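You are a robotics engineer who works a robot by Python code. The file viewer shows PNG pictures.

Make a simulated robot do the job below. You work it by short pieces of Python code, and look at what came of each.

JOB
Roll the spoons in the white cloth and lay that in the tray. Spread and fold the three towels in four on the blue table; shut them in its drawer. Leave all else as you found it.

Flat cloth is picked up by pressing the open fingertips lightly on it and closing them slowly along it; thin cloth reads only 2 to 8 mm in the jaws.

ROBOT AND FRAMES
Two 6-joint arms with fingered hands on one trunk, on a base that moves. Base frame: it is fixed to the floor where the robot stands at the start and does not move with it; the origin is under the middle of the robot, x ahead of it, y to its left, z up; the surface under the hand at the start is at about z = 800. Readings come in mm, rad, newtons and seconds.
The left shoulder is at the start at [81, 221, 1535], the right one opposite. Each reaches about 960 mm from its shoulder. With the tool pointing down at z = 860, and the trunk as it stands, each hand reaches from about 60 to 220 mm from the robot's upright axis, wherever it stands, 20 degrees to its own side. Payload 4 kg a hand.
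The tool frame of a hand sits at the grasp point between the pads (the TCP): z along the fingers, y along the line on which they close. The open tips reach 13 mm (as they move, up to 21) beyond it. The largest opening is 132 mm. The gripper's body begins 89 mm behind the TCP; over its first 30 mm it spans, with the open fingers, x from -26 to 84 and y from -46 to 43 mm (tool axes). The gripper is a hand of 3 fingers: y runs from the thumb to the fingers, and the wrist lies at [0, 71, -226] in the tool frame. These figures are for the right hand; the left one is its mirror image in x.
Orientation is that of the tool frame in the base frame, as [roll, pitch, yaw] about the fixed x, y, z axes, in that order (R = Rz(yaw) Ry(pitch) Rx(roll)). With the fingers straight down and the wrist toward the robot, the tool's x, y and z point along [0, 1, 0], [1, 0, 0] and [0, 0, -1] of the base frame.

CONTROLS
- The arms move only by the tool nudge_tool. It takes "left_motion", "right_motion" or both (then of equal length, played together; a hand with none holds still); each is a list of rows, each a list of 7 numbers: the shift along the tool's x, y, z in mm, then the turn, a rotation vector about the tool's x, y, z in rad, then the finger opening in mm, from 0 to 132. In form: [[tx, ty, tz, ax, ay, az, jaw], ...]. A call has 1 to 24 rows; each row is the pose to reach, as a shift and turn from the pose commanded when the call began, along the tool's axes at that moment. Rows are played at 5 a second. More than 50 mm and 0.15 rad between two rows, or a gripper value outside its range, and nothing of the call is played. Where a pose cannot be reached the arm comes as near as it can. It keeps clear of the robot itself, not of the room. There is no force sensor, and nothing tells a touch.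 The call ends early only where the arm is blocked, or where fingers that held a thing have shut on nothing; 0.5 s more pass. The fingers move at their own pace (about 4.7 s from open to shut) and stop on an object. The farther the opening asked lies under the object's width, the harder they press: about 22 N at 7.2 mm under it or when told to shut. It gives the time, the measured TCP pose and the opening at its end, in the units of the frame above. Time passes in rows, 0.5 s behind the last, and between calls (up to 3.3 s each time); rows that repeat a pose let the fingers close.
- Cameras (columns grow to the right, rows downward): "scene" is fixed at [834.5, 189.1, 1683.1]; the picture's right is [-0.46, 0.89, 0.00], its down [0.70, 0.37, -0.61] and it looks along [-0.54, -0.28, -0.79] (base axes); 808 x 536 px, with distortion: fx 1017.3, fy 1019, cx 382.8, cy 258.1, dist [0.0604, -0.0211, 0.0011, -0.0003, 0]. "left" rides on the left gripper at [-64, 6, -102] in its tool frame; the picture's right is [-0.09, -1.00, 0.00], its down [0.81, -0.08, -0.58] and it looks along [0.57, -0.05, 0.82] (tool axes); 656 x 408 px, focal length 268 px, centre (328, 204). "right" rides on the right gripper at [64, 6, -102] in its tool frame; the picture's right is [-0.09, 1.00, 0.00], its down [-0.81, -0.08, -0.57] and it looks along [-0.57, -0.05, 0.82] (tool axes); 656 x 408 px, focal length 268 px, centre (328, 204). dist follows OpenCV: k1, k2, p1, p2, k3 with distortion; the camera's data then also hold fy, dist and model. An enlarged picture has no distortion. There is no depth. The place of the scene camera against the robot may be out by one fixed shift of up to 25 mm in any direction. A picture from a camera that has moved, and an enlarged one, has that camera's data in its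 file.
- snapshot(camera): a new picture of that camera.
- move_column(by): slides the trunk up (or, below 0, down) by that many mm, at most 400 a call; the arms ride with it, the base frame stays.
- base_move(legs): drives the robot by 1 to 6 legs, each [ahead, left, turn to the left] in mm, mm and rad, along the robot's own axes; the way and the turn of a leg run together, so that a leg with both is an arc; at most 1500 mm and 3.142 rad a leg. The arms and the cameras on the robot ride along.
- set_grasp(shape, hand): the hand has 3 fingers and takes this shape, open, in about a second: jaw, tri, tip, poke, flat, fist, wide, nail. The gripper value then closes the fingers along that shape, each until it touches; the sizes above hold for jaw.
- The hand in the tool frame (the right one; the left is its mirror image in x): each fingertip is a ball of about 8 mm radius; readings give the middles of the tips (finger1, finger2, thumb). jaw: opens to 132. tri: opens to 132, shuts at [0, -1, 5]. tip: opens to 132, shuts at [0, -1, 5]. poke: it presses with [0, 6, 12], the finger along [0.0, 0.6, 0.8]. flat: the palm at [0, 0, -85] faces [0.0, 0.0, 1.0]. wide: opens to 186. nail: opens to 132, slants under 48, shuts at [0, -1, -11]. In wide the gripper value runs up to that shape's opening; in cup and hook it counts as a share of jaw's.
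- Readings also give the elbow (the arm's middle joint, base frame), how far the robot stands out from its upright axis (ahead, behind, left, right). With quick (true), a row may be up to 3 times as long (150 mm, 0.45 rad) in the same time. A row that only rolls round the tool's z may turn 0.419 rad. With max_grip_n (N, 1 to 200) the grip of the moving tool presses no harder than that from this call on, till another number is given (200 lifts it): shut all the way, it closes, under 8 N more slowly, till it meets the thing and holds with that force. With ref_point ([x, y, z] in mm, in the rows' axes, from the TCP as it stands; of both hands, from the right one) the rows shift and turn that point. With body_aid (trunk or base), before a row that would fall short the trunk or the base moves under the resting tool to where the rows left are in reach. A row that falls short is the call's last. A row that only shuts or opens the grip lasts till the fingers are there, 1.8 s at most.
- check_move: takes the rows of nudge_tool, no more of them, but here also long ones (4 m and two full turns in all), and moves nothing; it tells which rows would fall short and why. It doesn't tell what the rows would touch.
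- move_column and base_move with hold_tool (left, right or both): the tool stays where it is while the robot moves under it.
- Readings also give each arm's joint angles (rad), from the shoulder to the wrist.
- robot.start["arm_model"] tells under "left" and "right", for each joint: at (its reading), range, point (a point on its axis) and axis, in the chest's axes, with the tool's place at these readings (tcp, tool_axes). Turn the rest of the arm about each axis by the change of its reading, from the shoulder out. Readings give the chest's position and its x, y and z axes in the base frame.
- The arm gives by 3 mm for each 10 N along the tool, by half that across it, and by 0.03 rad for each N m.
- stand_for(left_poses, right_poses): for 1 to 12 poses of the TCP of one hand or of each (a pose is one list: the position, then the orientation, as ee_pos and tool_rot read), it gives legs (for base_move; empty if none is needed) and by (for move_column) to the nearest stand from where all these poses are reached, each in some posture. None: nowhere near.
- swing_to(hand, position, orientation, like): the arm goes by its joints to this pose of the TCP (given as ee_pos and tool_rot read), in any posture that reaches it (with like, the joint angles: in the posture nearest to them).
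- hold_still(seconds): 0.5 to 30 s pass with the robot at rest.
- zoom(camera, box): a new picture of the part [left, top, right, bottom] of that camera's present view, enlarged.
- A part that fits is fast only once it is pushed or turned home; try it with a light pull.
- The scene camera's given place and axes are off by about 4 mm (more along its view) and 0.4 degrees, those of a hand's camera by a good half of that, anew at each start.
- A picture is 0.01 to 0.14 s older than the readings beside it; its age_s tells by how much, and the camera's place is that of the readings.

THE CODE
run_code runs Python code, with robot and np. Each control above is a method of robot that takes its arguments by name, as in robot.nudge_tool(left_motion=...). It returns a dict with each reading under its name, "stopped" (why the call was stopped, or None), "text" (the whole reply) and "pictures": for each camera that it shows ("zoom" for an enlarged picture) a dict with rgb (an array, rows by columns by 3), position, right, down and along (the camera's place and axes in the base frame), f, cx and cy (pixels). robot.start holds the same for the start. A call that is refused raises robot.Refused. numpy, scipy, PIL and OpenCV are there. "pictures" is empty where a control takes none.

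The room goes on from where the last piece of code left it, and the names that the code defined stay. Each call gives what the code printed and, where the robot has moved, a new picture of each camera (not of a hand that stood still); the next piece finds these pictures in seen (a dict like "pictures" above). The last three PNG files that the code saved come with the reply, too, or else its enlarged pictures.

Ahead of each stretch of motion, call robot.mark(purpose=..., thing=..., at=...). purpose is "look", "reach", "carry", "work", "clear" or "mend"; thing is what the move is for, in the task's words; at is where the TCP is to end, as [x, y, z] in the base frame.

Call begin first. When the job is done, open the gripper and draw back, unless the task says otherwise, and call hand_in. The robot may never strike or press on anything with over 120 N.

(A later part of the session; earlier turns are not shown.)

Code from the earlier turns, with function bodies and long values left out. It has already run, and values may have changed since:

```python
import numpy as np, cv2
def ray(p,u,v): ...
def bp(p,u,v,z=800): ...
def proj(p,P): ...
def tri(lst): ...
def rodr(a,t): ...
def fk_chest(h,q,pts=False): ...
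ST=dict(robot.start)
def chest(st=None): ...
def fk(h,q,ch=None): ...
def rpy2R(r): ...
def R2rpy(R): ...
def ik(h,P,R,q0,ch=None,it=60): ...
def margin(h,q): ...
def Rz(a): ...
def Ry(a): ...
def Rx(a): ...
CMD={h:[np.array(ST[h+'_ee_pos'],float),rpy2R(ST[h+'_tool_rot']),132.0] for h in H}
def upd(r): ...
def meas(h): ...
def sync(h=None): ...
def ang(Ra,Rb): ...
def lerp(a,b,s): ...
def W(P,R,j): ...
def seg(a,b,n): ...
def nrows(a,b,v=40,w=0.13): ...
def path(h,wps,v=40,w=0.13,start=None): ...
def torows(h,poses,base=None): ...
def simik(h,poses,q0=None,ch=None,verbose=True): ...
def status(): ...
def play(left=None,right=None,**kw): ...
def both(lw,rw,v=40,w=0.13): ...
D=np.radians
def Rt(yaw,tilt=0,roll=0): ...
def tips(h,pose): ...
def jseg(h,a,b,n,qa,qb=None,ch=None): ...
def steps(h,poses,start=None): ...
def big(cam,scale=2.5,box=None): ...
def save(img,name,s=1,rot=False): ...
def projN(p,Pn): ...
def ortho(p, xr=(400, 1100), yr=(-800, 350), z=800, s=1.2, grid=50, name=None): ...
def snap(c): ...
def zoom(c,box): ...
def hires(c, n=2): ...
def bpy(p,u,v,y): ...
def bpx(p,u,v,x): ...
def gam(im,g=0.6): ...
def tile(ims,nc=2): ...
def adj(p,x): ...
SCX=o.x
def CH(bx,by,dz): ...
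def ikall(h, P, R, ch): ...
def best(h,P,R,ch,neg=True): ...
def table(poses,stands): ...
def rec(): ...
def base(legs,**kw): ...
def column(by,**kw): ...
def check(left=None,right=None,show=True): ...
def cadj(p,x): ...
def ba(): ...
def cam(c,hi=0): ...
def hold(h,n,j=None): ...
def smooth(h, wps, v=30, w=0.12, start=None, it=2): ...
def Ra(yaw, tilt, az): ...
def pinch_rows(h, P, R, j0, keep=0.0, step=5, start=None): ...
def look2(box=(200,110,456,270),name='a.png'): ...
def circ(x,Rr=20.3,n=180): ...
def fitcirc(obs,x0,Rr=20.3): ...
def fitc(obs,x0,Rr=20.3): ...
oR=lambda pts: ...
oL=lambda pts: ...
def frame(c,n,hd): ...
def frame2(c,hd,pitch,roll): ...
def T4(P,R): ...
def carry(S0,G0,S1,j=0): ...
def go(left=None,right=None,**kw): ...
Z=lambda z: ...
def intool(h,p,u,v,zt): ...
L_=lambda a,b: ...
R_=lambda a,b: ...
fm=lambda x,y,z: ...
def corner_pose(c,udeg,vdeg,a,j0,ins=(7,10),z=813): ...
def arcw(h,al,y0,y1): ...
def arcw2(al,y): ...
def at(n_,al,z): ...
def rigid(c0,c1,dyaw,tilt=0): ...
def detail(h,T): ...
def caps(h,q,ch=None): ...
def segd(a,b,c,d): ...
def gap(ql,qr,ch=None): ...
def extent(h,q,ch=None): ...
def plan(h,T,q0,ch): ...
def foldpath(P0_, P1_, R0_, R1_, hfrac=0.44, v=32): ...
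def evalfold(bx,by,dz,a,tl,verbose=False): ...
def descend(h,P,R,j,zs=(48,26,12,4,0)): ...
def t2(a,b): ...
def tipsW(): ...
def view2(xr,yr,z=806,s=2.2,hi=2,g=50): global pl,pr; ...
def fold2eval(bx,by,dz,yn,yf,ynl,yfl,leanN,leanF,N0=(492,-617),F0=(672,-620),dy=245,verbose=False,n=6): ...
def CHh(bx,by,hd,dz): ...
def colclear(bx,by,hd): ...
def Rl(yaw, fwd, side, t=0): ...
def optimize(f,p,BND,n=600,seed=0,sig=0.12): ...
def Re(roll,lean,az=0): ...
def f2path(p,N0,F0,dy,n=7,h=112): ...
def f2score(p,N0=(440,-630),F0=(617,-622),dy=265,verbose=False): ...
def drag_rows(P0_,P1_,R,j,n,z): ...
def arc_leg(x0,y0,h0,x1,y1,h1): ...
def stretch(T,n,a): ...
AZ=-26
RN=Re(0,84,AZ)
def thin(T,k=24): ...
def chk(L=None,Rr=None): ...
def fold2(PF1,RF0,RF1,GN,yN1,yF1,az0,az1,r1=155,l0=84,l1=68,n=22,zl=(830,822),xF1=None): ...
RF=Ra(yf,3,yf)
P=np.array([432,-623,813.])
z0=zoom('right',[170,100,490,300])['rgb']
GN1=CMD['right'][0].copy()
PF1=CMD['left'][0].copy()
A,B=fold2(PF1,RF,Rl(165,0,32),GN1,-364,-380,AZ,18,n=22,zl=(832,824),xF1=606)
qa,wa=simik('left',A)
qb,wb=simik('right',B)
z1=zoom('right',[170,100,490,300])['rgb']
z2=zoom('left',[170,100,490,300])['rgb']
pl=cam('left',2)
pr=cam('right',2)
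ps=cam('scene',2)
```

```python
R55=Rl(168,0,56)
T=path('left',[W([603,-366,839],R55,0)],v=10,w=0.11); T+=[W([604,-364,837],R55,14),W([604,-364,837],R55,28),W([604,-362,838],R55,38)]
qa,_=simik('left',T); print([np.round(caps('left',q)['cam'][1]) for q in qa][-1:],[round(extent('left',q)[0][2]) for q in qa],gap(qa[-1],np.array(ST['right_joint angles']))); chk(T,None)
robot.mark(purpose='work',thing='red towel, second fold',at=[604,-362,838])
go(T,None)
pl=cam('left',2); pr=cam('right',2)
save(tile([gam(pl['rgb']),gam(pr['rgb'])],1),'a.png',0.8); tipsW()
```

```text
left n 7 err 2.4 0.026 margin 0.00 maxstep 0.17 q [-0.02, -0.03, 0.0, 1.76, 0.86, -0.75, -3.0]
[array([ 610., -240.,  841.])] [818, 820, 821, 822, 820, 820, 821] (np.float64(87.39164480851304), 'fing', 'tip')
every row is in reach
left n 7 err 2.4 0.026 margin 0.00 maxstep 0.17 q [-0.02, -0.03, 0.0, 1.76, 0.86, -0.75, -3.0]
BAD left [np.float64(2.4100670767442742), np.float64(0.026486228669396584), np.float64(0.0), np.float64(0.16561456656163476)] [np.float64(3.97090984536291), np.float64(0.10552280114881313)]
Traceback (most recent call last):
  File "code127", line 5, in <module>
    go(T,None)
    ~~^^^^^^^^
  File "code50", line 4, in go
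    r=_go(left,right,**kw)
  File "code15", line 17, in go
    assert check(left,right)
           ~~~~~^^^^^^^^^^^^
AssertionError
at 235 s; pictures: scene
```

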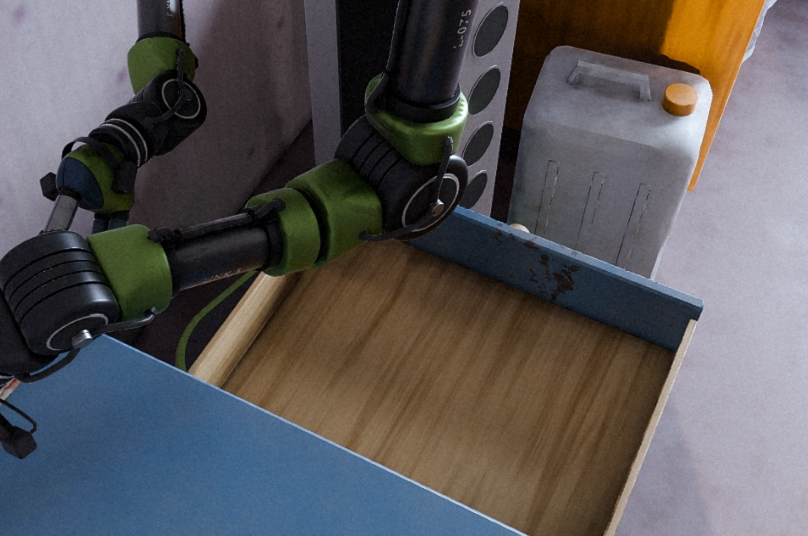

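```python
R55=Rl(175,0,56)
T=path('left',[W([603,-366,839],R55,0)],v=10,w=0.12); T+=[W([604,-364,837],R55,14),W([604,-364,837],R55,28),W([604,-362,838],R55,38)]
go(T,None)
pl=cam('left',2); pr=cam('right',2)
save(tile([gam(pl['rgb']),gam(pr['rgb'])],1),'a.png',0.8); tipsW()
```

```text
left n 7 err 0.0 0.000 margin 0.18 maxstep 0.12 q [-0.03, -0.02, 0.0, 1.78, 0.73, -0.78, -2.82]
left [ 604.7 -362.5  837.9] cmd [ 604. -362.  838.] dang 0.001 open 38.6 q [-0.035, -0.03, 0.0, 1.789, 0.724, -0.777, -2.817]
right [ 433.8 -363.7  823.7] cmd [ 433. -364.  824.] dang 0.005 open 0.0 q [-0.853, -0.548, 0.0, 1.878, -2.257, -0.759, -0.473]
t 237.4 base [50.2, -267.1, -0.247] chest [48.0, -265.1, 1308.3]
left 38.6 [[-12.1, 27.6, 4.4], [11.7, 26.1, 4.7], [0.1, -28.4, 3.5]] [[578.2, -358.0, 823.5], [577.7, -371.6, 843.1], [633.0, -366.9, 838.0]]
right 0.0 [[11.7, 5.8, 5.3], [-11.3, 4.1, 6.3], [0.0, -7.0, 5.0]] [[437.3, -371.1, 812.2], [436.0, -350.4, 822.3], [441.4, -364.3, 827.7]]
at 238 s; pictures: scene, left, a.png
```

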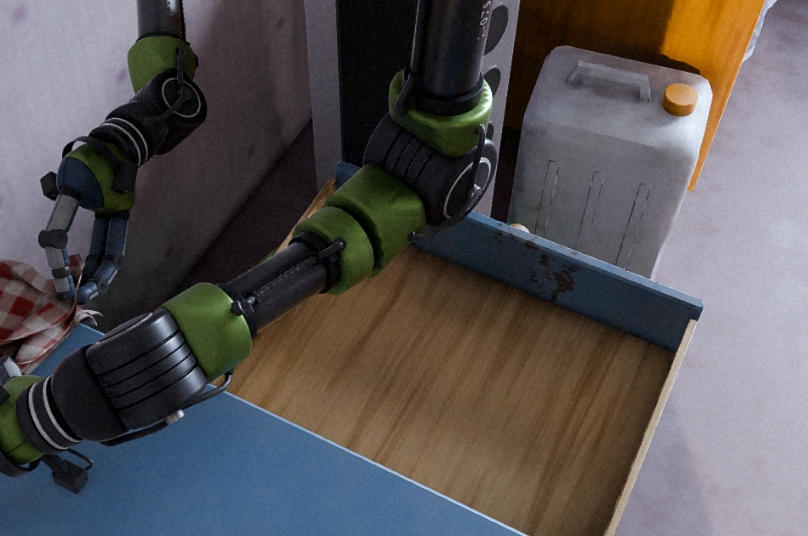

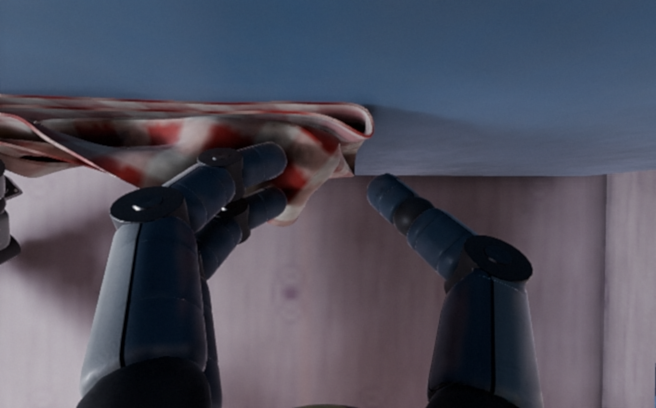

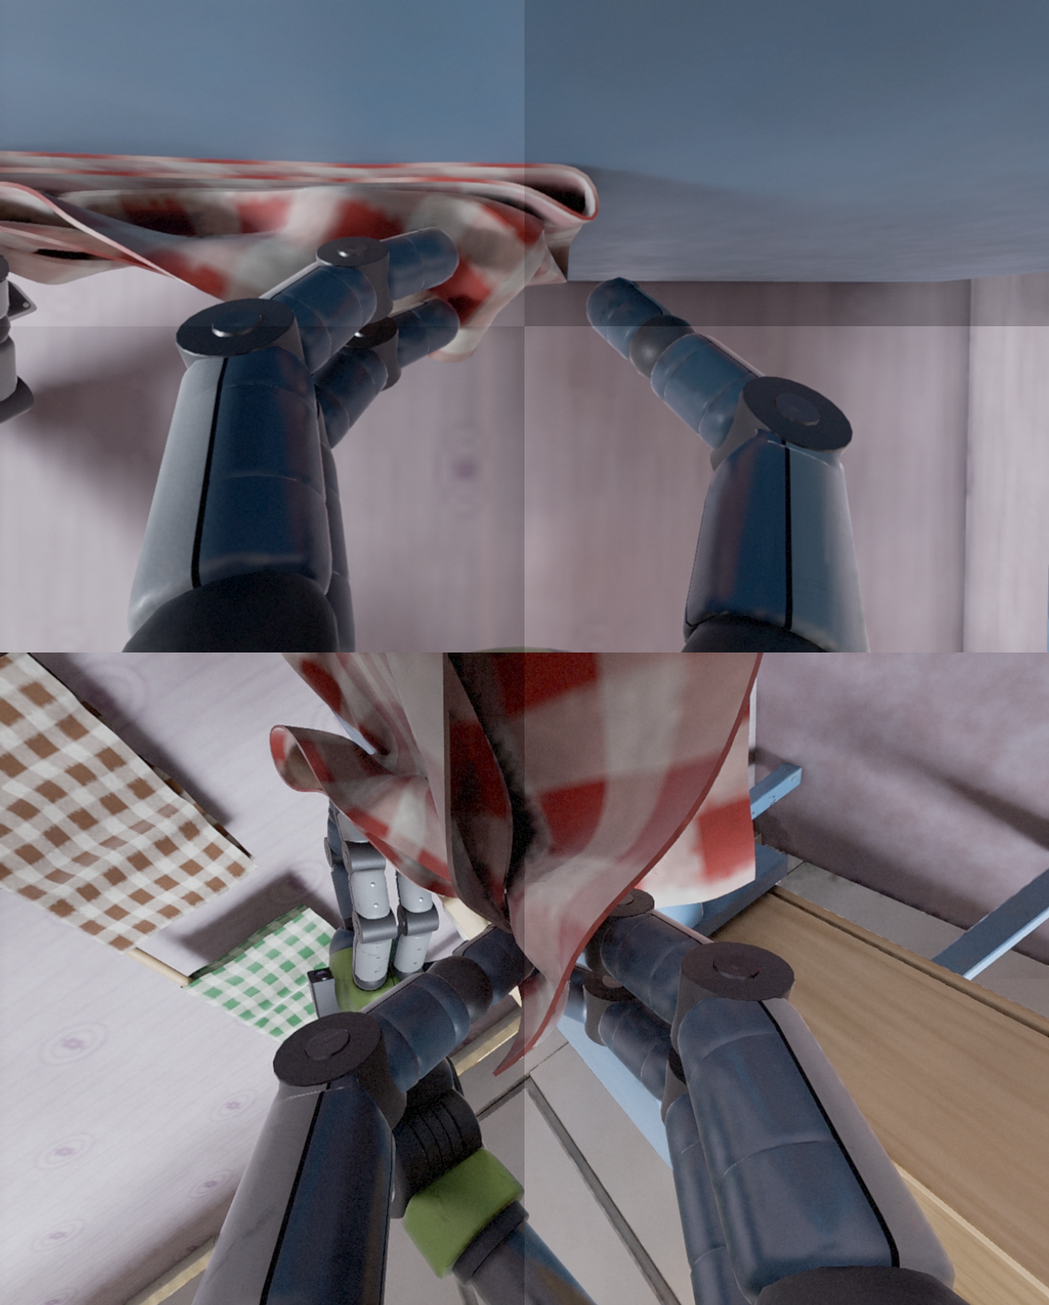

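```python
robot.mark(purpose='clear',thing='red towel',at=[600,-420,915])
T=smooth('left',[W([604,-345,870],Rl(176,0,45),44),W([602,-385,910],Rl(178,0,18),44),W([600,-425,912],Rl(180,0,0),44)],v=30,w=0.13)
qa,_=simik('left',T); print([round(gap(a,np.array(ST['right_joint angles']))[0]) for a in qa])
go(T,None)
pl=cam('left',2); pr=cam('right',2); ps=cam('scene',2)
save(tile([gam(ortho(pl,(380,700),(-560,-280),812,2.4,20)),gam(ortho(ps,(380,700),(-560,-280),812,2.4,20))]),'a.png'); save(gam(pr['rgb']),'b.png',0.8)
```

```text
left n 9 err 0.0 0.000 margin 0.29 maxstep 0.16 q [-0.54, 0.44, 0.0, 1.7, -0.47, -1.6, -2.5]
[92, 97, 100, 99, 99, 100, 101, 103, 100]
left n 9 err 0.0 0.000 margin 0.29 maxstep 0.16 q [-0.54, 0.44, 0.0, 1.7, -0.47, -1.6, -2.5]
left [ 599.8 -425.4  911.9] cmd [ 600. -425.  912.] dang 0.005 open 44.5 q [-0.55, 0.431, 0.0, 1.717, -0.48, -1.609, -2.503]
right [ 433.6 -364.2  823.8] cmd [ 433. -364.  824.] dang 0.005 open 0.0 q [-0.857, -0.55, 0.0, 1.88, -2.257, -0.761, -0.475]
t 240.1 base [50.2, -267.1, -0.247] chest [48.3, -266.0, 1308.3]
at 240 s; pictures: scene, left, a.png, b.png
```

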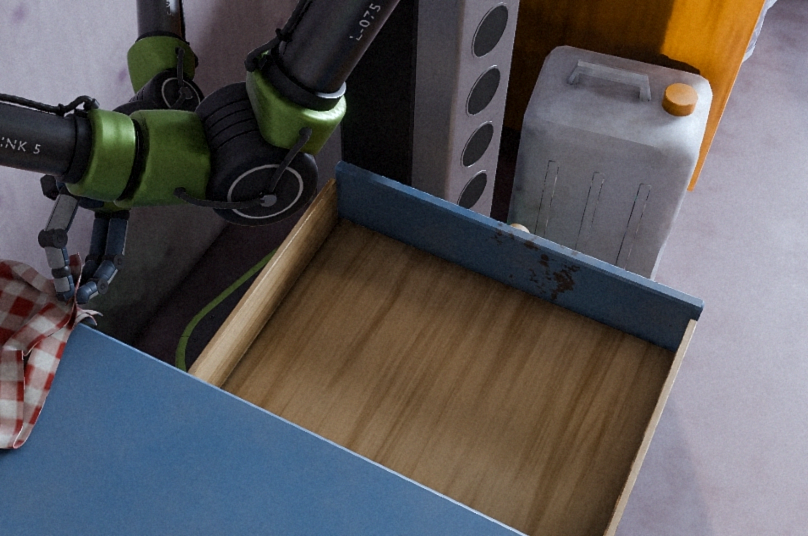

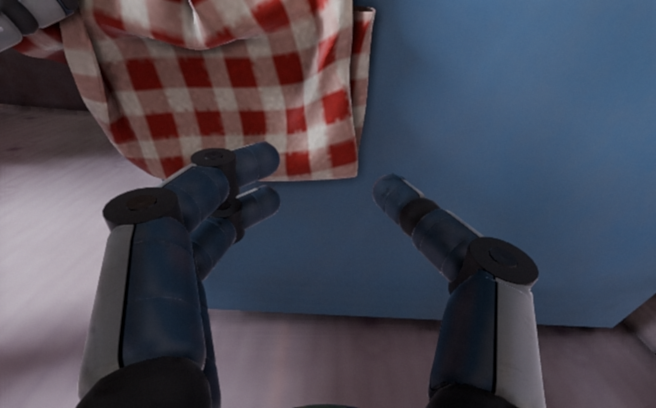

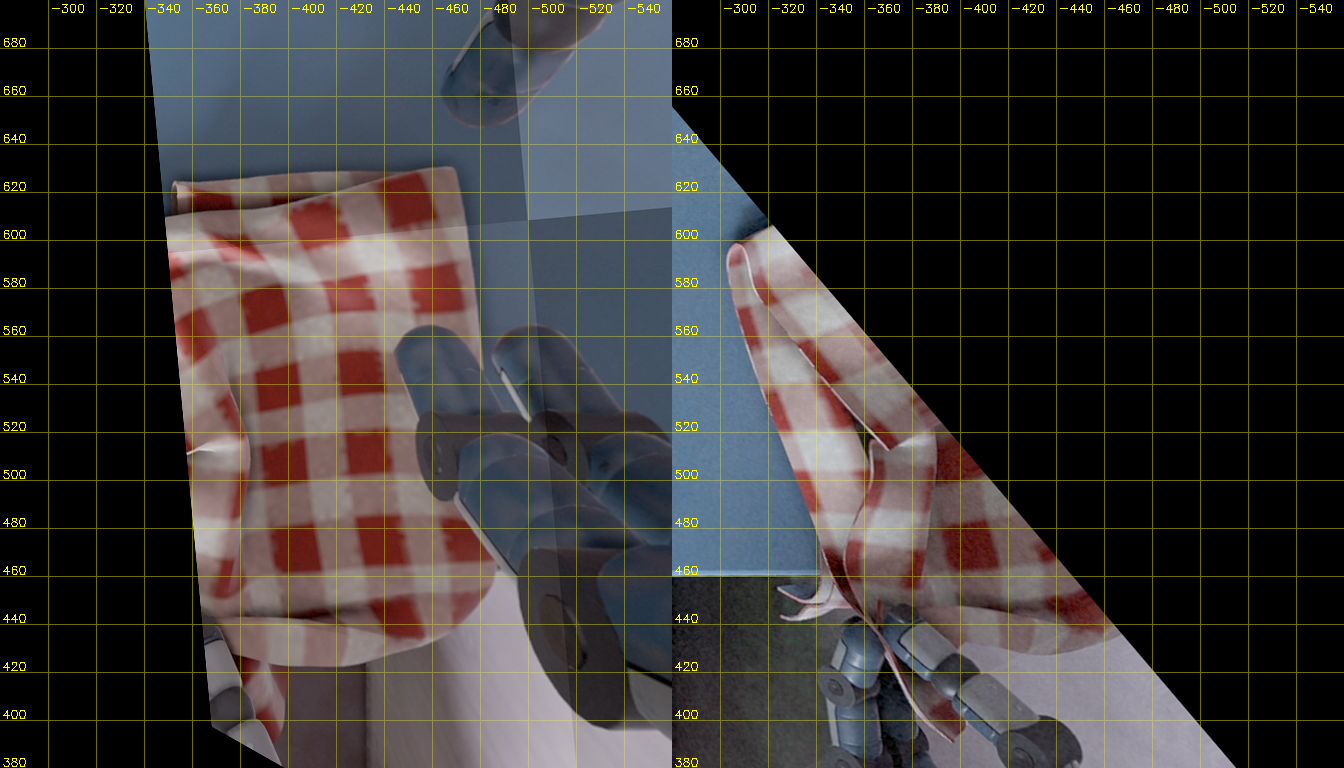

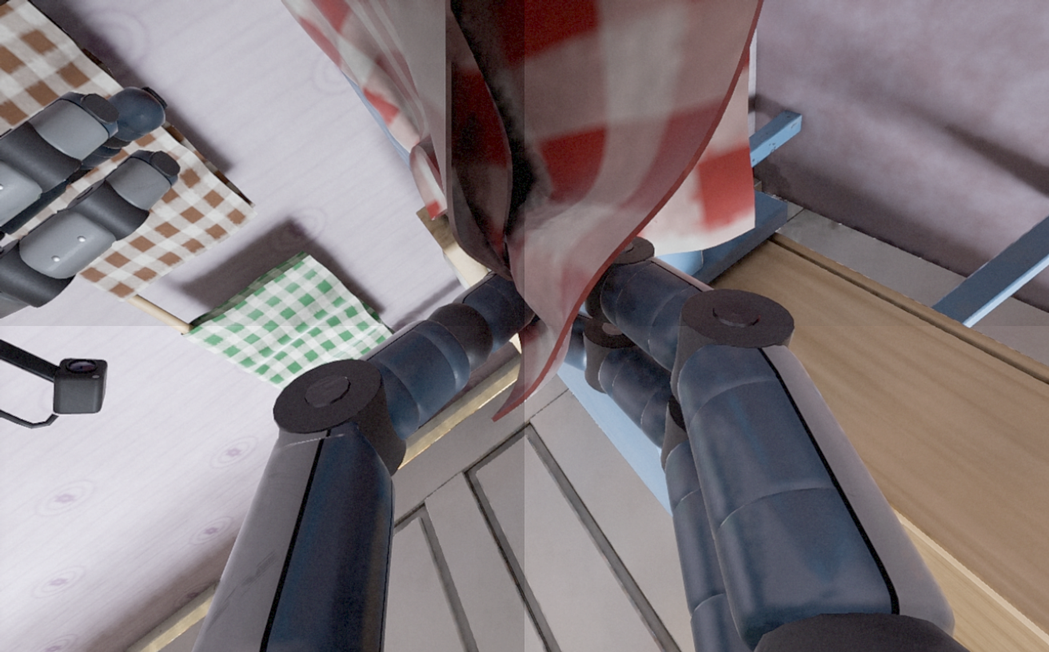

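```python
zs=adj(zoom('scene',[0,240,202,374]),SCX); zs2=adj(zoom('scene',[0,325,202,459]),SCX)
save(tile([gam(zs['rgb']),gam(zs2['rgb'])],2),'a.png')
```

```text
at 240 s; pictures: a.png
```

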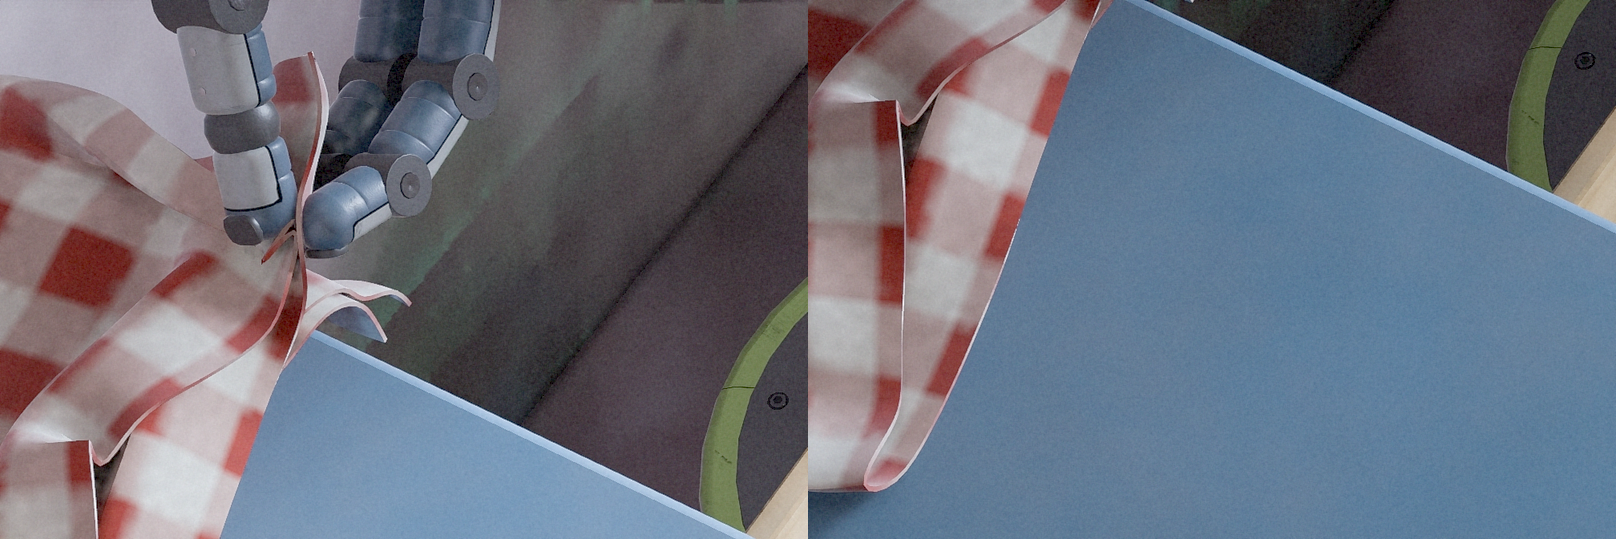

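```python
robot.mark(purpose='clear',thing='red towel',at=[378,-425,792])
RT=Re(180,80,15)
T=[W([431,-362,818],Re(160,70,18),0),W([429,-361,813],Re(165,72,18),12),W([424,-361,810],Re(168,73,18),26),W([410,-364,806],Re(171,75,17),40),W([392,-376,801],Re(174,77,16),54),W([381,-398,796],Re(177,79,15),68),W([378,-420,792],RT,82),W([378,-425,792],RT,90)]
qb,_=simik('right',T); print(np.round(qb,2)); chk(None,T)
```

```text
right n 8 err 51.0 0.336 margin 0.00 maxstep 0.23 q [-0.44, -0.61, 0.0, 1.58, -2.86, -1.12, 0.05]
[[-0.83 -0.54  0.    1.82 -2.43 -0.78 -0.38]
 [-0.81 -0.53  0.    1.77 -2.58 -0.81 -0.31]
 [-0.8  -0.53  0.    1.74 -2.65 -0.84 -0.28]
 [-0.84 -0.55  0.    1.71 -2.67 -0.93 -0.31]
 [-0.85 -0.58  0.    1.67 -2.72 -1.02 -0.3 ]
 [-0.72 -0.6   0.    1.63 -2.86 -1.07 -0.19]
 [-0.49 -0.61  0.    1.58 -2.86 -1.11  0.01]
 [-0.44 -0.61  0.    1.58 -2.86 -1.12  0.05]]
right hand would fall short: row 7, 8 (row 7: joint 4 at its end (1 is at the shoulder); short by 22.0 mm and 0.052 rad; the last pose is in reach with the trunk moved by -50.0 mm; with body_aid the robot looks for a place from which the rows are in reach)
at 240 s; pictures: scene
```

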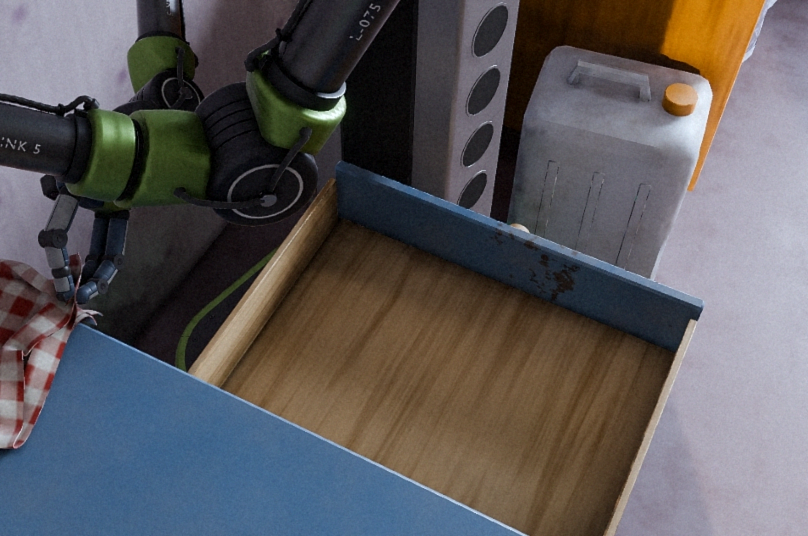

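```python
RT=Re(0,84,5)
T=[W([431,-362,818],Re(157,69,18),0),W([429,-361,814],Re(159,70,18),12),W([423,-362,812],Re(159,70,18),26),W([408,-366,813],Re(157,70,18),40),W([390,-374,815],Re(151,70,18),54)]
T+=path('right',[W([375,-395,812],Re(80,76,12),75),W([378,-415,790],RT,90)],v=30,w=0.142,start=T[-1])
qb,_=simik('right',T); print(np.round(qb[::3],2)); chk(None,T)
robot.mark(purpose='clear',thing='red towel',at=[378,-415,790])
go(None,T)
pl=cam('left',2); pr=cam('right',2); ps=cam('scene',2)
save(tile([gam(ortho(pl,(380,700),(-560,-280),812,2.4,20)),gam(ortho(ps,(380,700),(-560,-280),812,2.4,20))]),'a.png')
zs=adj(zoom('scene',[0,240,202,374]),SCX); save(tile([gam(zs['rgb']),gam(zoom('right',[130,0,530,250])['rgb'])]),'b.png')
```

```text
right n 25 err 0.0 0.000 margin 0.45 maxstep 0.14 q [-0.85, -0.7, 0.0, 2.05, -0.55, -0.73, 0.82]
[[-0.85 -0.54  0.    1.84 -2.34 -0.78 -0.42]
 [-0.92 -0.58  0.    1.83 -2.32 -0.88 -0.42]
 [-1.12 -0.61  0.    1.87 -1.95 -1.16 -0.37]
 [-1.22 -0.6   0.    1.9  -1.65 -1.36 -0.18]
 [-1.25 -0.6   0.    1.96 -1.37 -1.46  0.05]
 [-1.21 -0.61  0.    2.01 -1.16 -1.4   0.31]
 [-1.12 -0.64  0.    2.04 -0.97 -1.23  0.55]
 [-1.   -0.67  0.    2.05 -0.78 -0.99  0.73]
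 [-0.85 -0.7   0.    2.05 -0.55 -0.73  0.82]]
every row is in reach
right n 25 err 0.0 0.000 margin 0.45 maxstep 0.14 q [-0.85, -0.7, 0.0, 2.05, -0.55, -0.73, 0.82]
left [ 600.2 -426.   911.8] cmd [ 600. -425.  912.] dang 0.003 open 44.5 q [-0.55, 0.431, 0.0, 1.716, -0.478, -1.606, -2.503]
right [ 378.6 -415.5  789.2] cmd [ 378. -415.  790.] dang 0.004 open 91.4 q [-0.871, -0.702, 0.0, 2.046, -0.565, -0.735, 0.852]
t 247.9 base [50.2, -267.1, -0.247] chest [48.2, -266.2, 1308.3]
at 248 s; pictures: scene, right, a.png, b.png
```

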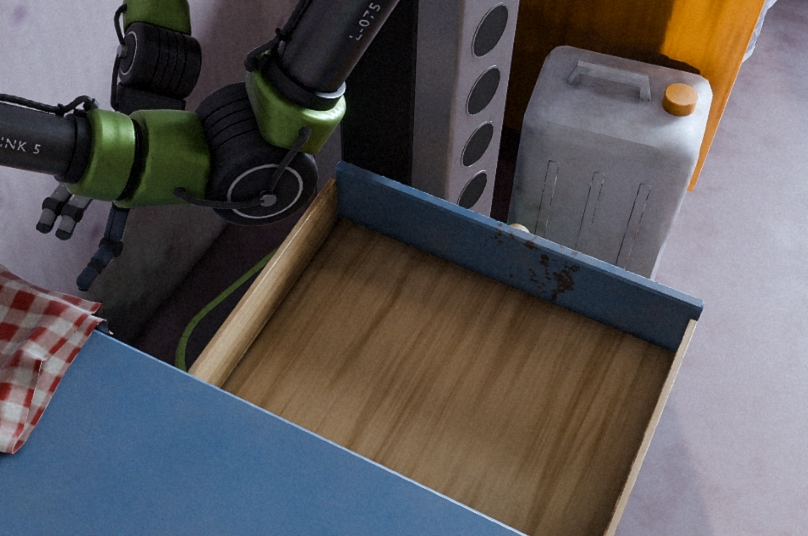

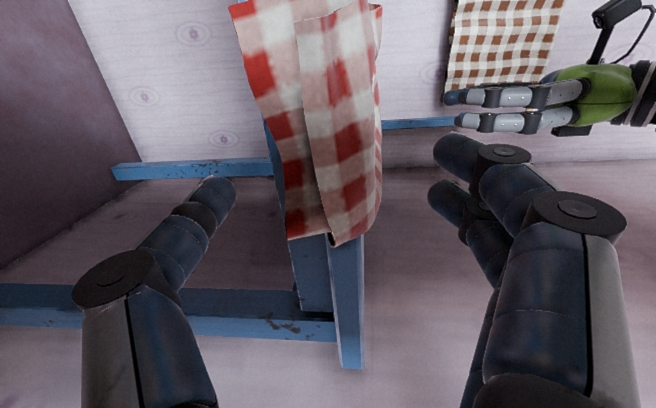

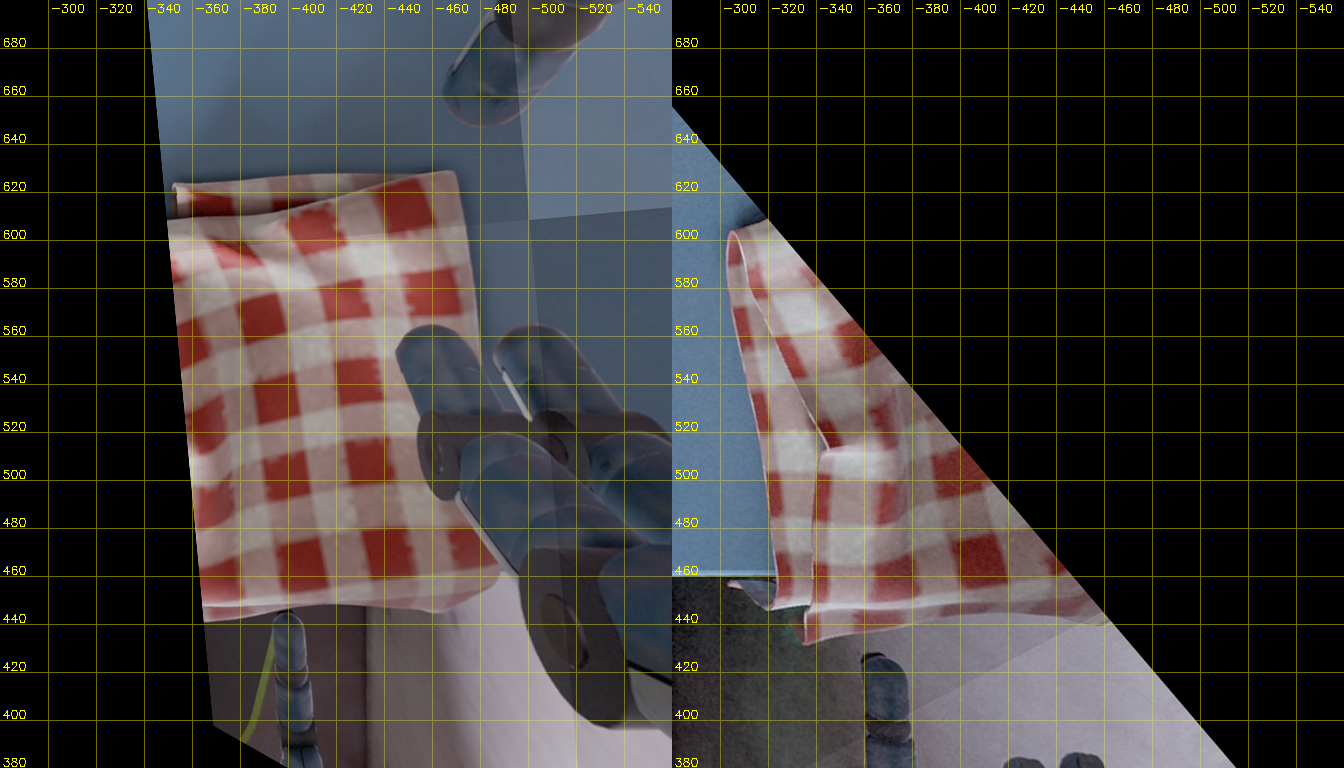

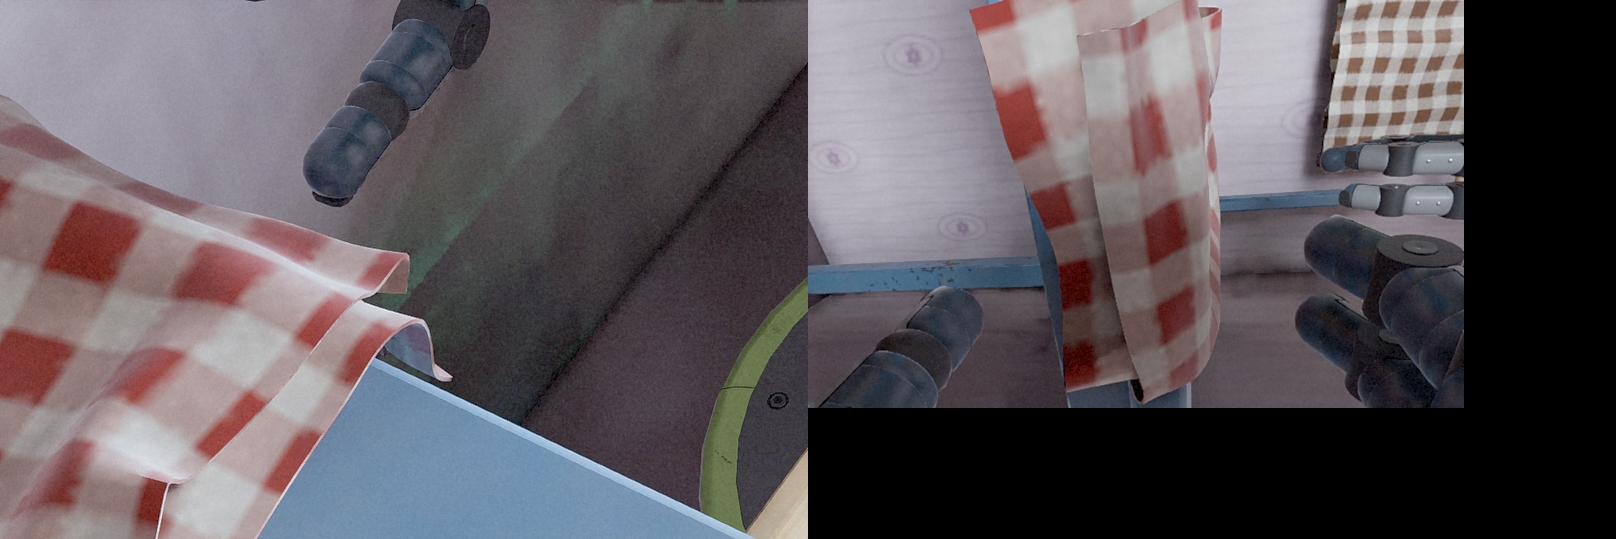

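```python
pr1=cam('right')
for nm,uv in [('T near',(232,5)),('T mid',(270,130)),('T far',(288,240)),('B near',(295,22)),('B mid',(310,130)),('B far',(333,246))]:
    print(nm,bpx(pr1,*uv,430),bpx(pr1,*uv,442))
print('apron low', bpx(pr1,298,310,480),'leg',bp(pr1,117,180,0), bpx(pr1,295,338,478))
print(tri([(zs,452,378),(pr1,231,5)]),tri([(zs,408,290),(pr1,295,22)]))
ps=cam('scene',2); save(gam(ortho(ps,(60,560),(-320,280),700,2.0,50)),'a.png')
```

```text
T near [ 430.   -339.84  741.51] [ 442.   -338.13  736.65]
T mid [ 430.   -401.71  748.42] [ 442.   -404.73  744.09]
T far [ 430.   -485.35  745.72] [ 442.   -494.77  741.18]
B near [ 430.   -349.65  771.86] [ 442.   -348.69  769.32]
B mid [ 430.   -403.09  772.87] [ 442.   -406.22  770.41]
B far [ 430.   -490.98  779.79] [ 442.   -500.84  777.86]
apron low [ 480.   -630.89  721.57] leg [ 983.97 -674.13    0.  ] [ 478.   -684.08  710.2 ]
(array([ 426.25, -341.15,  742.99]), [np.float64(0.898721067358574), np.float64(0.8987210673585577)]) (array([ 422.77, -350.69,  773.65]), [np.float64(0.5291561097173769), np.float64(0.5291561097172739)])
at 248 s; pictures: a.png
```

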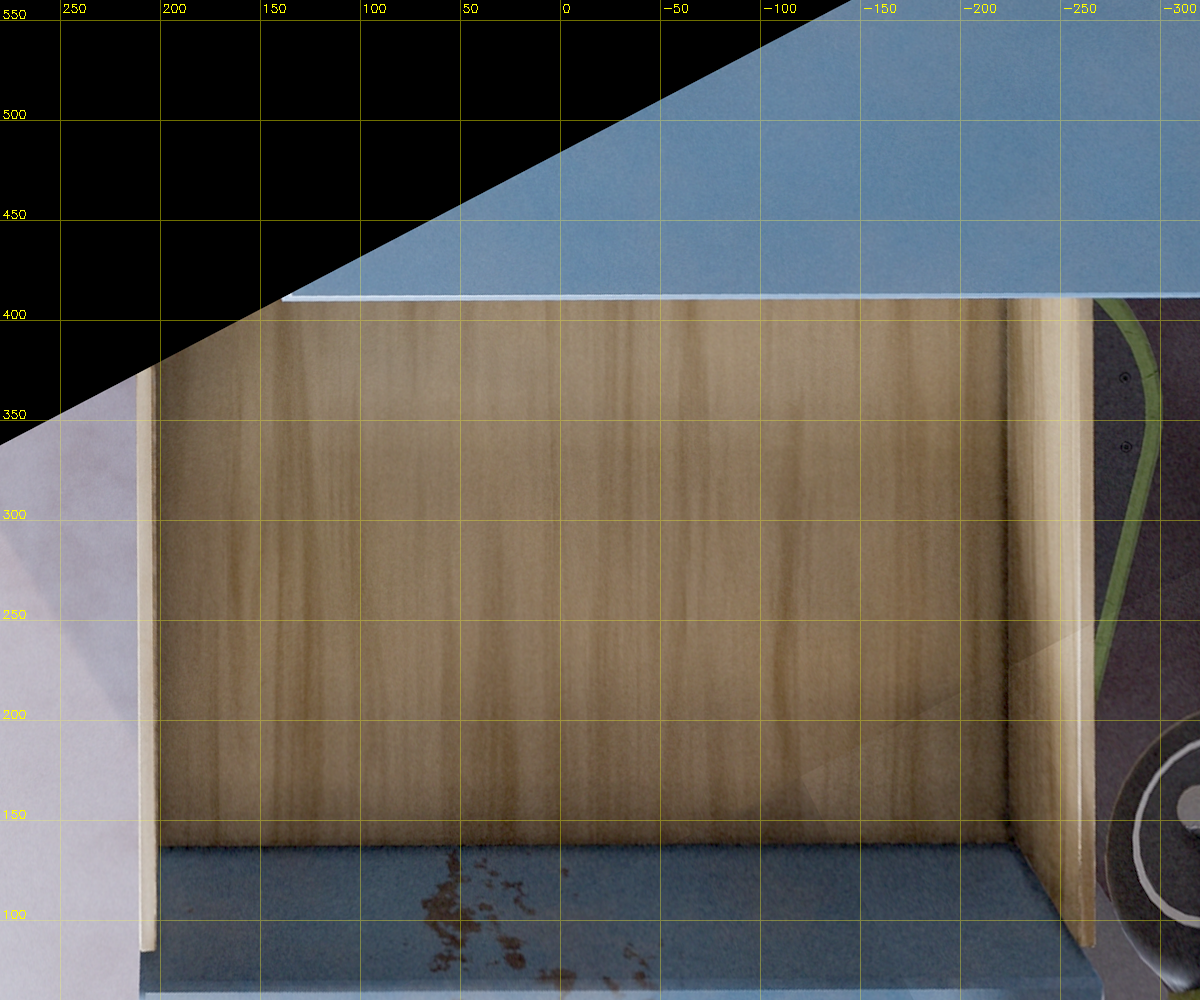

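```python
def scoop(R,y,j0,zth0,xin=450,xend=437,zend=806,step=5.6):
    # thumb passes under the hanging hems, then rises just outside the table's edge while the hand shuts
    out=[]; js=list(np.arange(j0,0,-step))+[0,0]; z0=zth0+j0/2+8.5
    for j in js:
        s=min(1,(j0-j)/(j0*0.85)); z=z0+(zend-z0)*s; off=R@np.array([0,-(j/2+8.5),4]); zt=z+off[2]
        xt=np.interp(zt,[752,767,782],[xin,441,xend]); out.append(W([xt-off[0],y,z],R,j))
    return out
S=scoop(RT,-412,90,728)
Rr=path('right',[W([400,-414,S[0][0][2]],RT,90),S[0]],v=22)+S[1:]
Lp=smooth('left',[W([610,-290,960],Re(-100,30,-14),44),W([600,-150,1000],Re(-35,65,-14),44),W([600,-130,1005],Re(0,85,-14),44)],v=35,w=0.14)
print(len(Rr),len(Lp))
n=max(len(Rr),len(Lp)); Rr+= [Rr[-1]]*(n-len(Rr)); Lp=stretch(Lp,n,CMD['left'])
qa,_=simik('left',Lp); qb,_=simik('right',Rr); print([round(gap(a,b)[0]) for a,b in zip(qa,qb)]); chk(Lp,Rr); print(np.round(qa[::3],2))
```

```text
23 25
left n 25 err 0.0 0.000 margin 0.04 maxstep 0.11 q [0.21, -0.36, 0.0, 2.5, 0.15, -1.36, -0.18]
right n 25 err 0.0 0.000 margin 0.48 maxstep 0.10 q [-0.67, -0.58, 0.0, 2.04, -0.34, -0.76, 0.5]
[153, 157, 155, 147, 141, 148, 156, 161, 165, 171, 179, 188, 196, 204, 212, 218, 225, 230, 235, 240, 244, 248, 250, 253, 255]
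every row is in reach
[[-0.53  0.4   0.    1.77 -0.53 -1.62 -2.4 ]
 [-0.51  0.3   0.    1.94 -0.7  -1.69 -2.1 ]
 [-0.49  0.23  0.    2.05 -0.86 -1.79 -1.8 ]
 [-0.43  0.17  0.    2.16 -0.91 -1.89 -1.5 ]
 [-0.32  0.07  0.    2.3  -0.78 -1.92 -1.2 ]
 [-0.19 -0.04  0.    2.42 -0.6  -1.9  -0.87]
 [-0.06 -0.15  0.    2.5  -0.4  -1.82 -0.56]
 [ 0.09 -0.26  0.    2.52 -0.12 -1.62 -0.33]
 [ 0.21 -0.36  0.    2.5   0.15 -1.36 -0.18]]
at 248 s; pictures: scene
```

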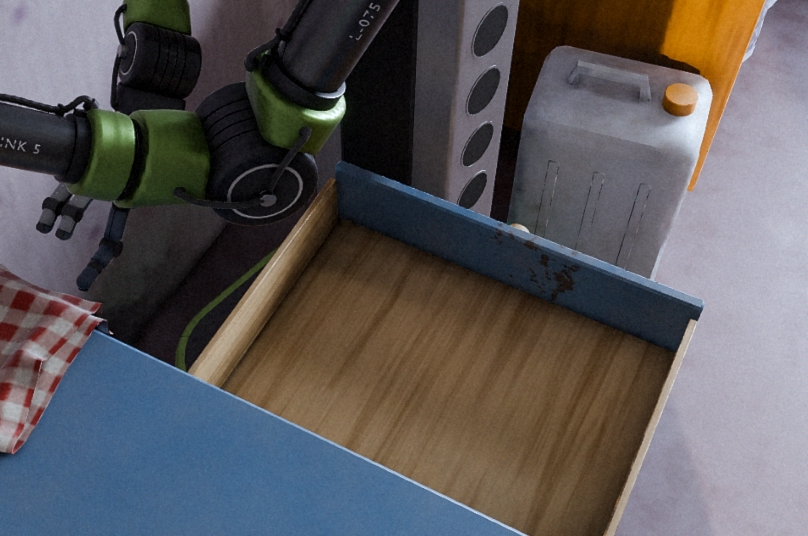

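```python
Lp=smooth('left',[W([630,-290,945],Re(-100,32,-14),44),W([670,-160,960],Re(-35,68,-14),44),W([680,-140,960],Re(0,88,-14),44)],v=35,w=0.145)
Rr=path('right',[W([400,-414,S[0][0][2]],RT,90),S[0]],v=22)+S[1:]
n=max(len(Rr),len(Lp)); Rr+= [Rr[-1]]*(n-len(Rr)); Lp=stretch(Lp,n,CMD['left']); print(n)
robot.mark(purpose='reach',thing='red towel, folded packet',at=S[-1][0].tolist())
go(Lp,Rr,max_grip_n=22); tipsW()
zs=adj(zoom('scene',[0,240,202,374]),SCX); save(tile([gam(zs['rgb']),gam(zoom('right',[130,50,530,300])['rgb'])]),'b.png')
```

```text
23
left n 23 err 0.0 0.000 margin 0.21 maxstep 0.12 q [0.19, -0.21, 0.0, 2.2, 0.15, -1.17, -0.19]
right n 23 err 0.0 0.000 margin 0.48 maxstep 0.10 q [-0.67, -0.58, 0.0, 2.04, -0.34, -0.76, 0.5]
left [ 679.8 -140.7  959.7] cmd [ 680. -140.  960.] dang 0.003 open 44.5 q [0.183, -0.213, 0.0, 2.204, 0.147, -1.168, -0.185]
right [ 434.3 -412.6  805.6] cmd [ 433.92 -412.    806.  ] dang 0.004 open 0.0 q [-0.675, -0.583, 0.0, 2.044, -0.353, -0.754, 0.517]
t 253.7 base [50.2, -267.1, -0.247] chest [47.6, -264.8, 1308.3]
left 44.5 [[-12.1, 30.0, 5.4], [12.2, 29.3, 4.5], [0.7, -31.1, 3.6]] [[683.1, -154.1, 989.5], [688.1, -130.3, 988.8], [682.4, -140.6, 928.5]]
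right 0.0 [[12.3, 6.5, 5.5], [-12.0, 8.0, 6.6], [-0.5, -8.6, 5.7]] [[439.4, -399.8, 811.5], [442.7, -424.0, 812.9], [439.1, -412.7, 796.5]]
at 254 s; pictures: scene, right, left, b.png
```

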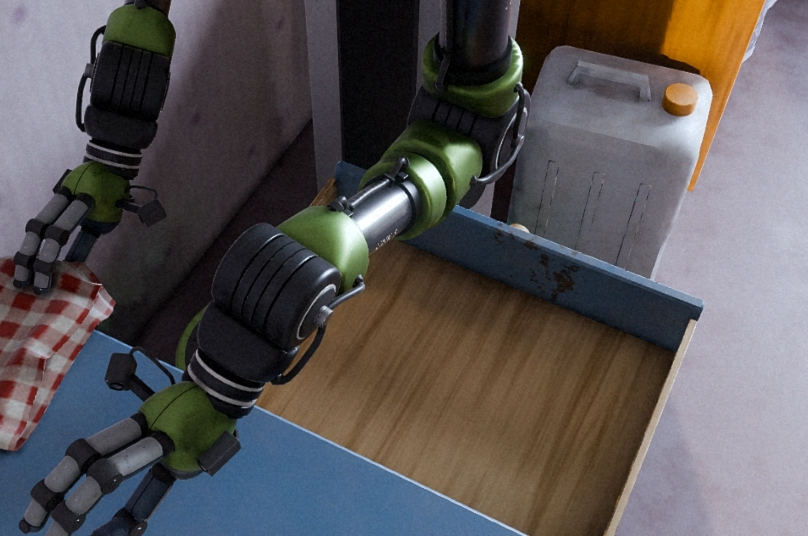

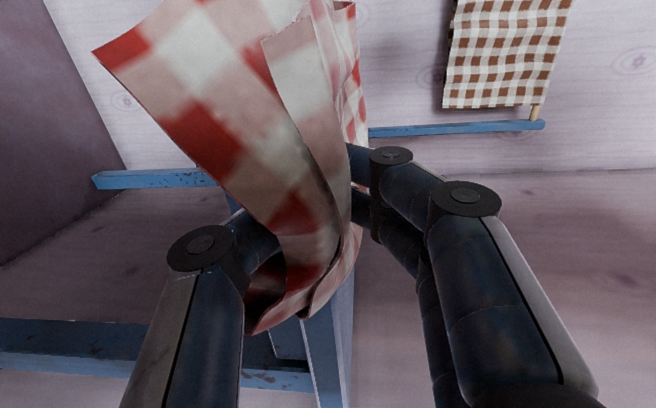

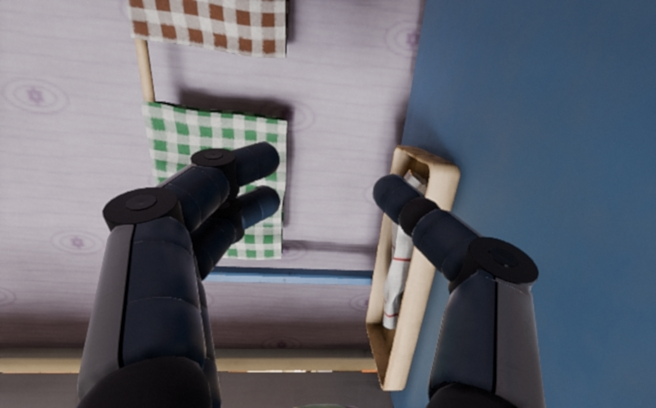

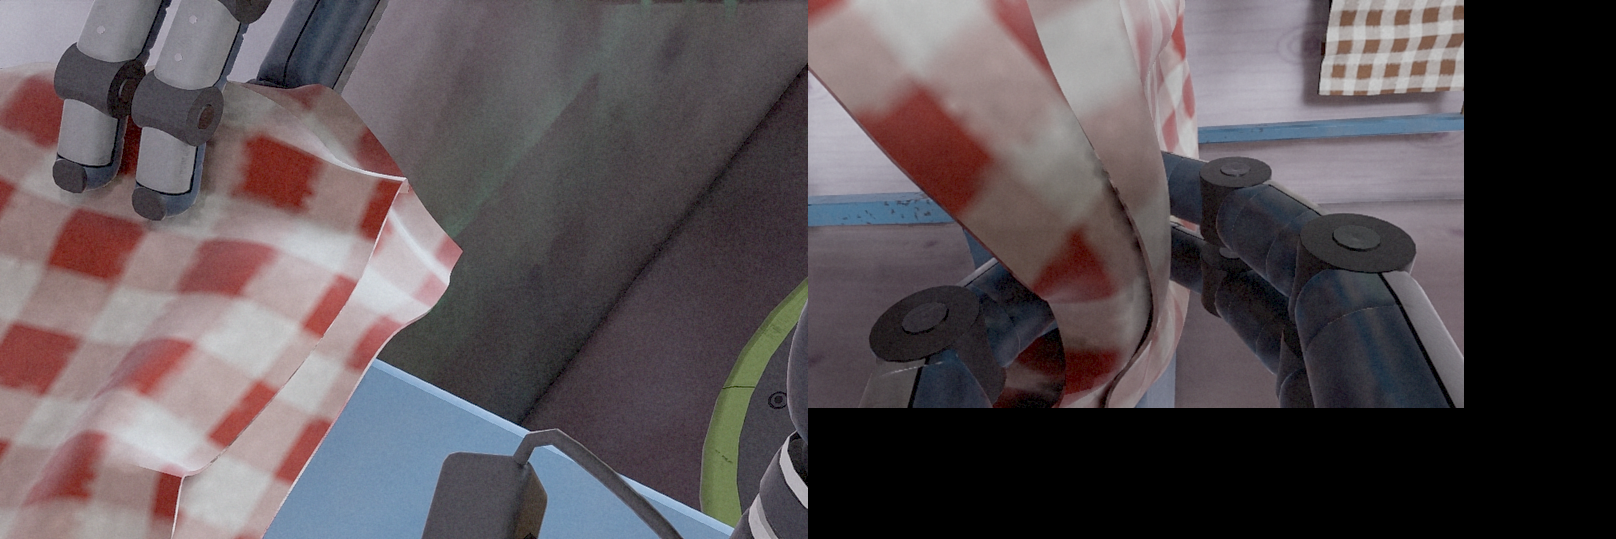

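```python
def relpose(w,b0,b1): # pose that a tool takes when the base goes from b0 to b1 (x,y,heading rad)
    R=Rz(b1[2]-b0[2]); P=R@(w[0]-np.array([b0[0],b0[1],0]))+np.array([b1[0],b1[1],0]); return W(P,R@w[1],w[2])
def laypath(y,az,start,x0=422,x1=243,z0=892,z1=724,l0=45,l1=27):
    return smooth('right',[W([x0+3,y,z0+40],Re(0,l0,az),0),W([x0,y,z0],Re(0,l0,az),0),W([x0-45,y,z0-62],Re(0,(2*l0+l1)/3,az),0),W([x1+45,y,z1+28],Re(0,l1+3,az),0),W([x1,y,z1],Re(0,l1,az),0)],v=24,w=0.1,start=start)
b0=ST['robot x, y, heading']
lift=smooth('right',[W([440,-412,850],Re(0,80,5),0),W([468,-412,940],Re(0,66,0),0),W([500,-412,1025],Re(0,52,-6),0)],v=26,w=0.1)
qb,_=simik('right',lift); print([round(gap(np.array(ST['left_joint angles']),b)[0]) for b in qb])
for b1 in [(-45,-100,0),(-45,-30,0),(-60,-60,D(-5)),(-45,-60,D(-14)),(-80,20,D(-14))]:
    w=relpose(lift[-1],b0,b1); ch=CHh(b1[0],b1[1],np.degrees(b1[2]),-226)
    for az in (0,12):
        T=laypath(-135,az,w); q,ww=plan('right',T,qb[-1],ch); e=[Rz(-b1[2])@(caps('right',x,ch)['elbow'][0]-[b1[0],b1[1],0]) for x in q]
        print(np.round(b1,2),az,np.round(w[0]),'err %.0f m %.2f'%(ww[0],ww[2]),np.round(q[-1],2),'elbow rel',np.round(e[-1]),'wrist rel',np.round(Rz(-b1[2])@(caps('right',q[-1],ch)['wrist'][0]-[b1[0],b1[1],0])))
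```

```text
right n 10 err 107.8 0.466 margin 0.00 maxstep 0.19 q [-0.58, 0.18, 0.0, 2.49, -0.14, -2.01, 0.32]
[236, 233, 223, 215, 204, 191, 181, 170, 166, 181]
[ -45 -100    0] 0 [ 427. -131. 1025.] err 95 m 0.00 [-0.83 -0.35  0.    2.07  0.18 -1.87  0.87] elbow rel [   6. -280.  943.] wrist rel [235. -24. 960.]
[ -45 -100    0] 12 [ 427. -131. 1025.] err 95 m 0.00 [-0.81 -0.36  0.    2.08  0.14 -1.9   0.63] elbow rel [   1. -282.  945.] wrist rel [236. -31. 960.]
[-45 -30   0] 0 [ 427.  -61. 1025.] err 99 m 0.00 [-0.6  -0.48  0.    2.16  0.13 -1.86  0.63] elbow rel [ -44. -288.  958.] wrist rel [238. -91. 959.]
[-45 -30   0] 12 [ 427.  -61. 1025.] err 99 m 0.00 [-0.57 -0.49  0.    2.16  0.08 -1.88  0.37] elbow rel [ -49. -285.  960.] wrist rel [240. -98. 959.]
[-60.   -60.    -0.09] 0 [ 407. -132. 1025.] err 94 m 0.00 [-0.73 -0.34  0.    2.06  0.14 -1.9   0.68] elbow rel [   3. -270.  943.] wrist rel [257. -39. 960.]
[-60.   -60.    -0.09] 12 [ 407. -132. 1025.] err 94 m 0.00 [-0.7  -0.35  0.    2.07  0.1  -1.93  0.43] elbow rel [  -2. -270.  944.] wrist rel [259. -46. 959.]
[-45.   -60.    -0.24] 0 [ 405. -204. 1025.] err 96 m 0.00 [-0.86 -0.28  0.    2.02  0.14 -1.92  0.65] elbow rel [  24. -263.  938.] wrist rel [246.  -1. 960.]
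[-45.   -60.    -0.24] 12 [ 405. -204. 1025.] err 96 m 0.00 [-0.83 -0.3   0.    2.03  0.09 -1.94  0.4 ] elbow rel [  20. -265.  939.] wrist rel [249.  -9. 959.]
[-80.    20.    -0.24] 0 [ 370. -124. 1025.] err 95 m 0.00 [-0.54 -0.29  0.    2.03  0.07 -1.95  0.31] elbow rel [  10. -245.  939.] wrist rel [303. -67. 958.]
[-80.    20.    -0.24] 12 [ 370. -124. 1025.] err 95 m 0.00 [-0.51 -0.3   0.    2.03  0.01 -1.96  0.06] elbow rel [   8. -244.  939.] wrist rel [307. -74. 957.]
at 254 s; pictures: none, as the robot has not moved
```

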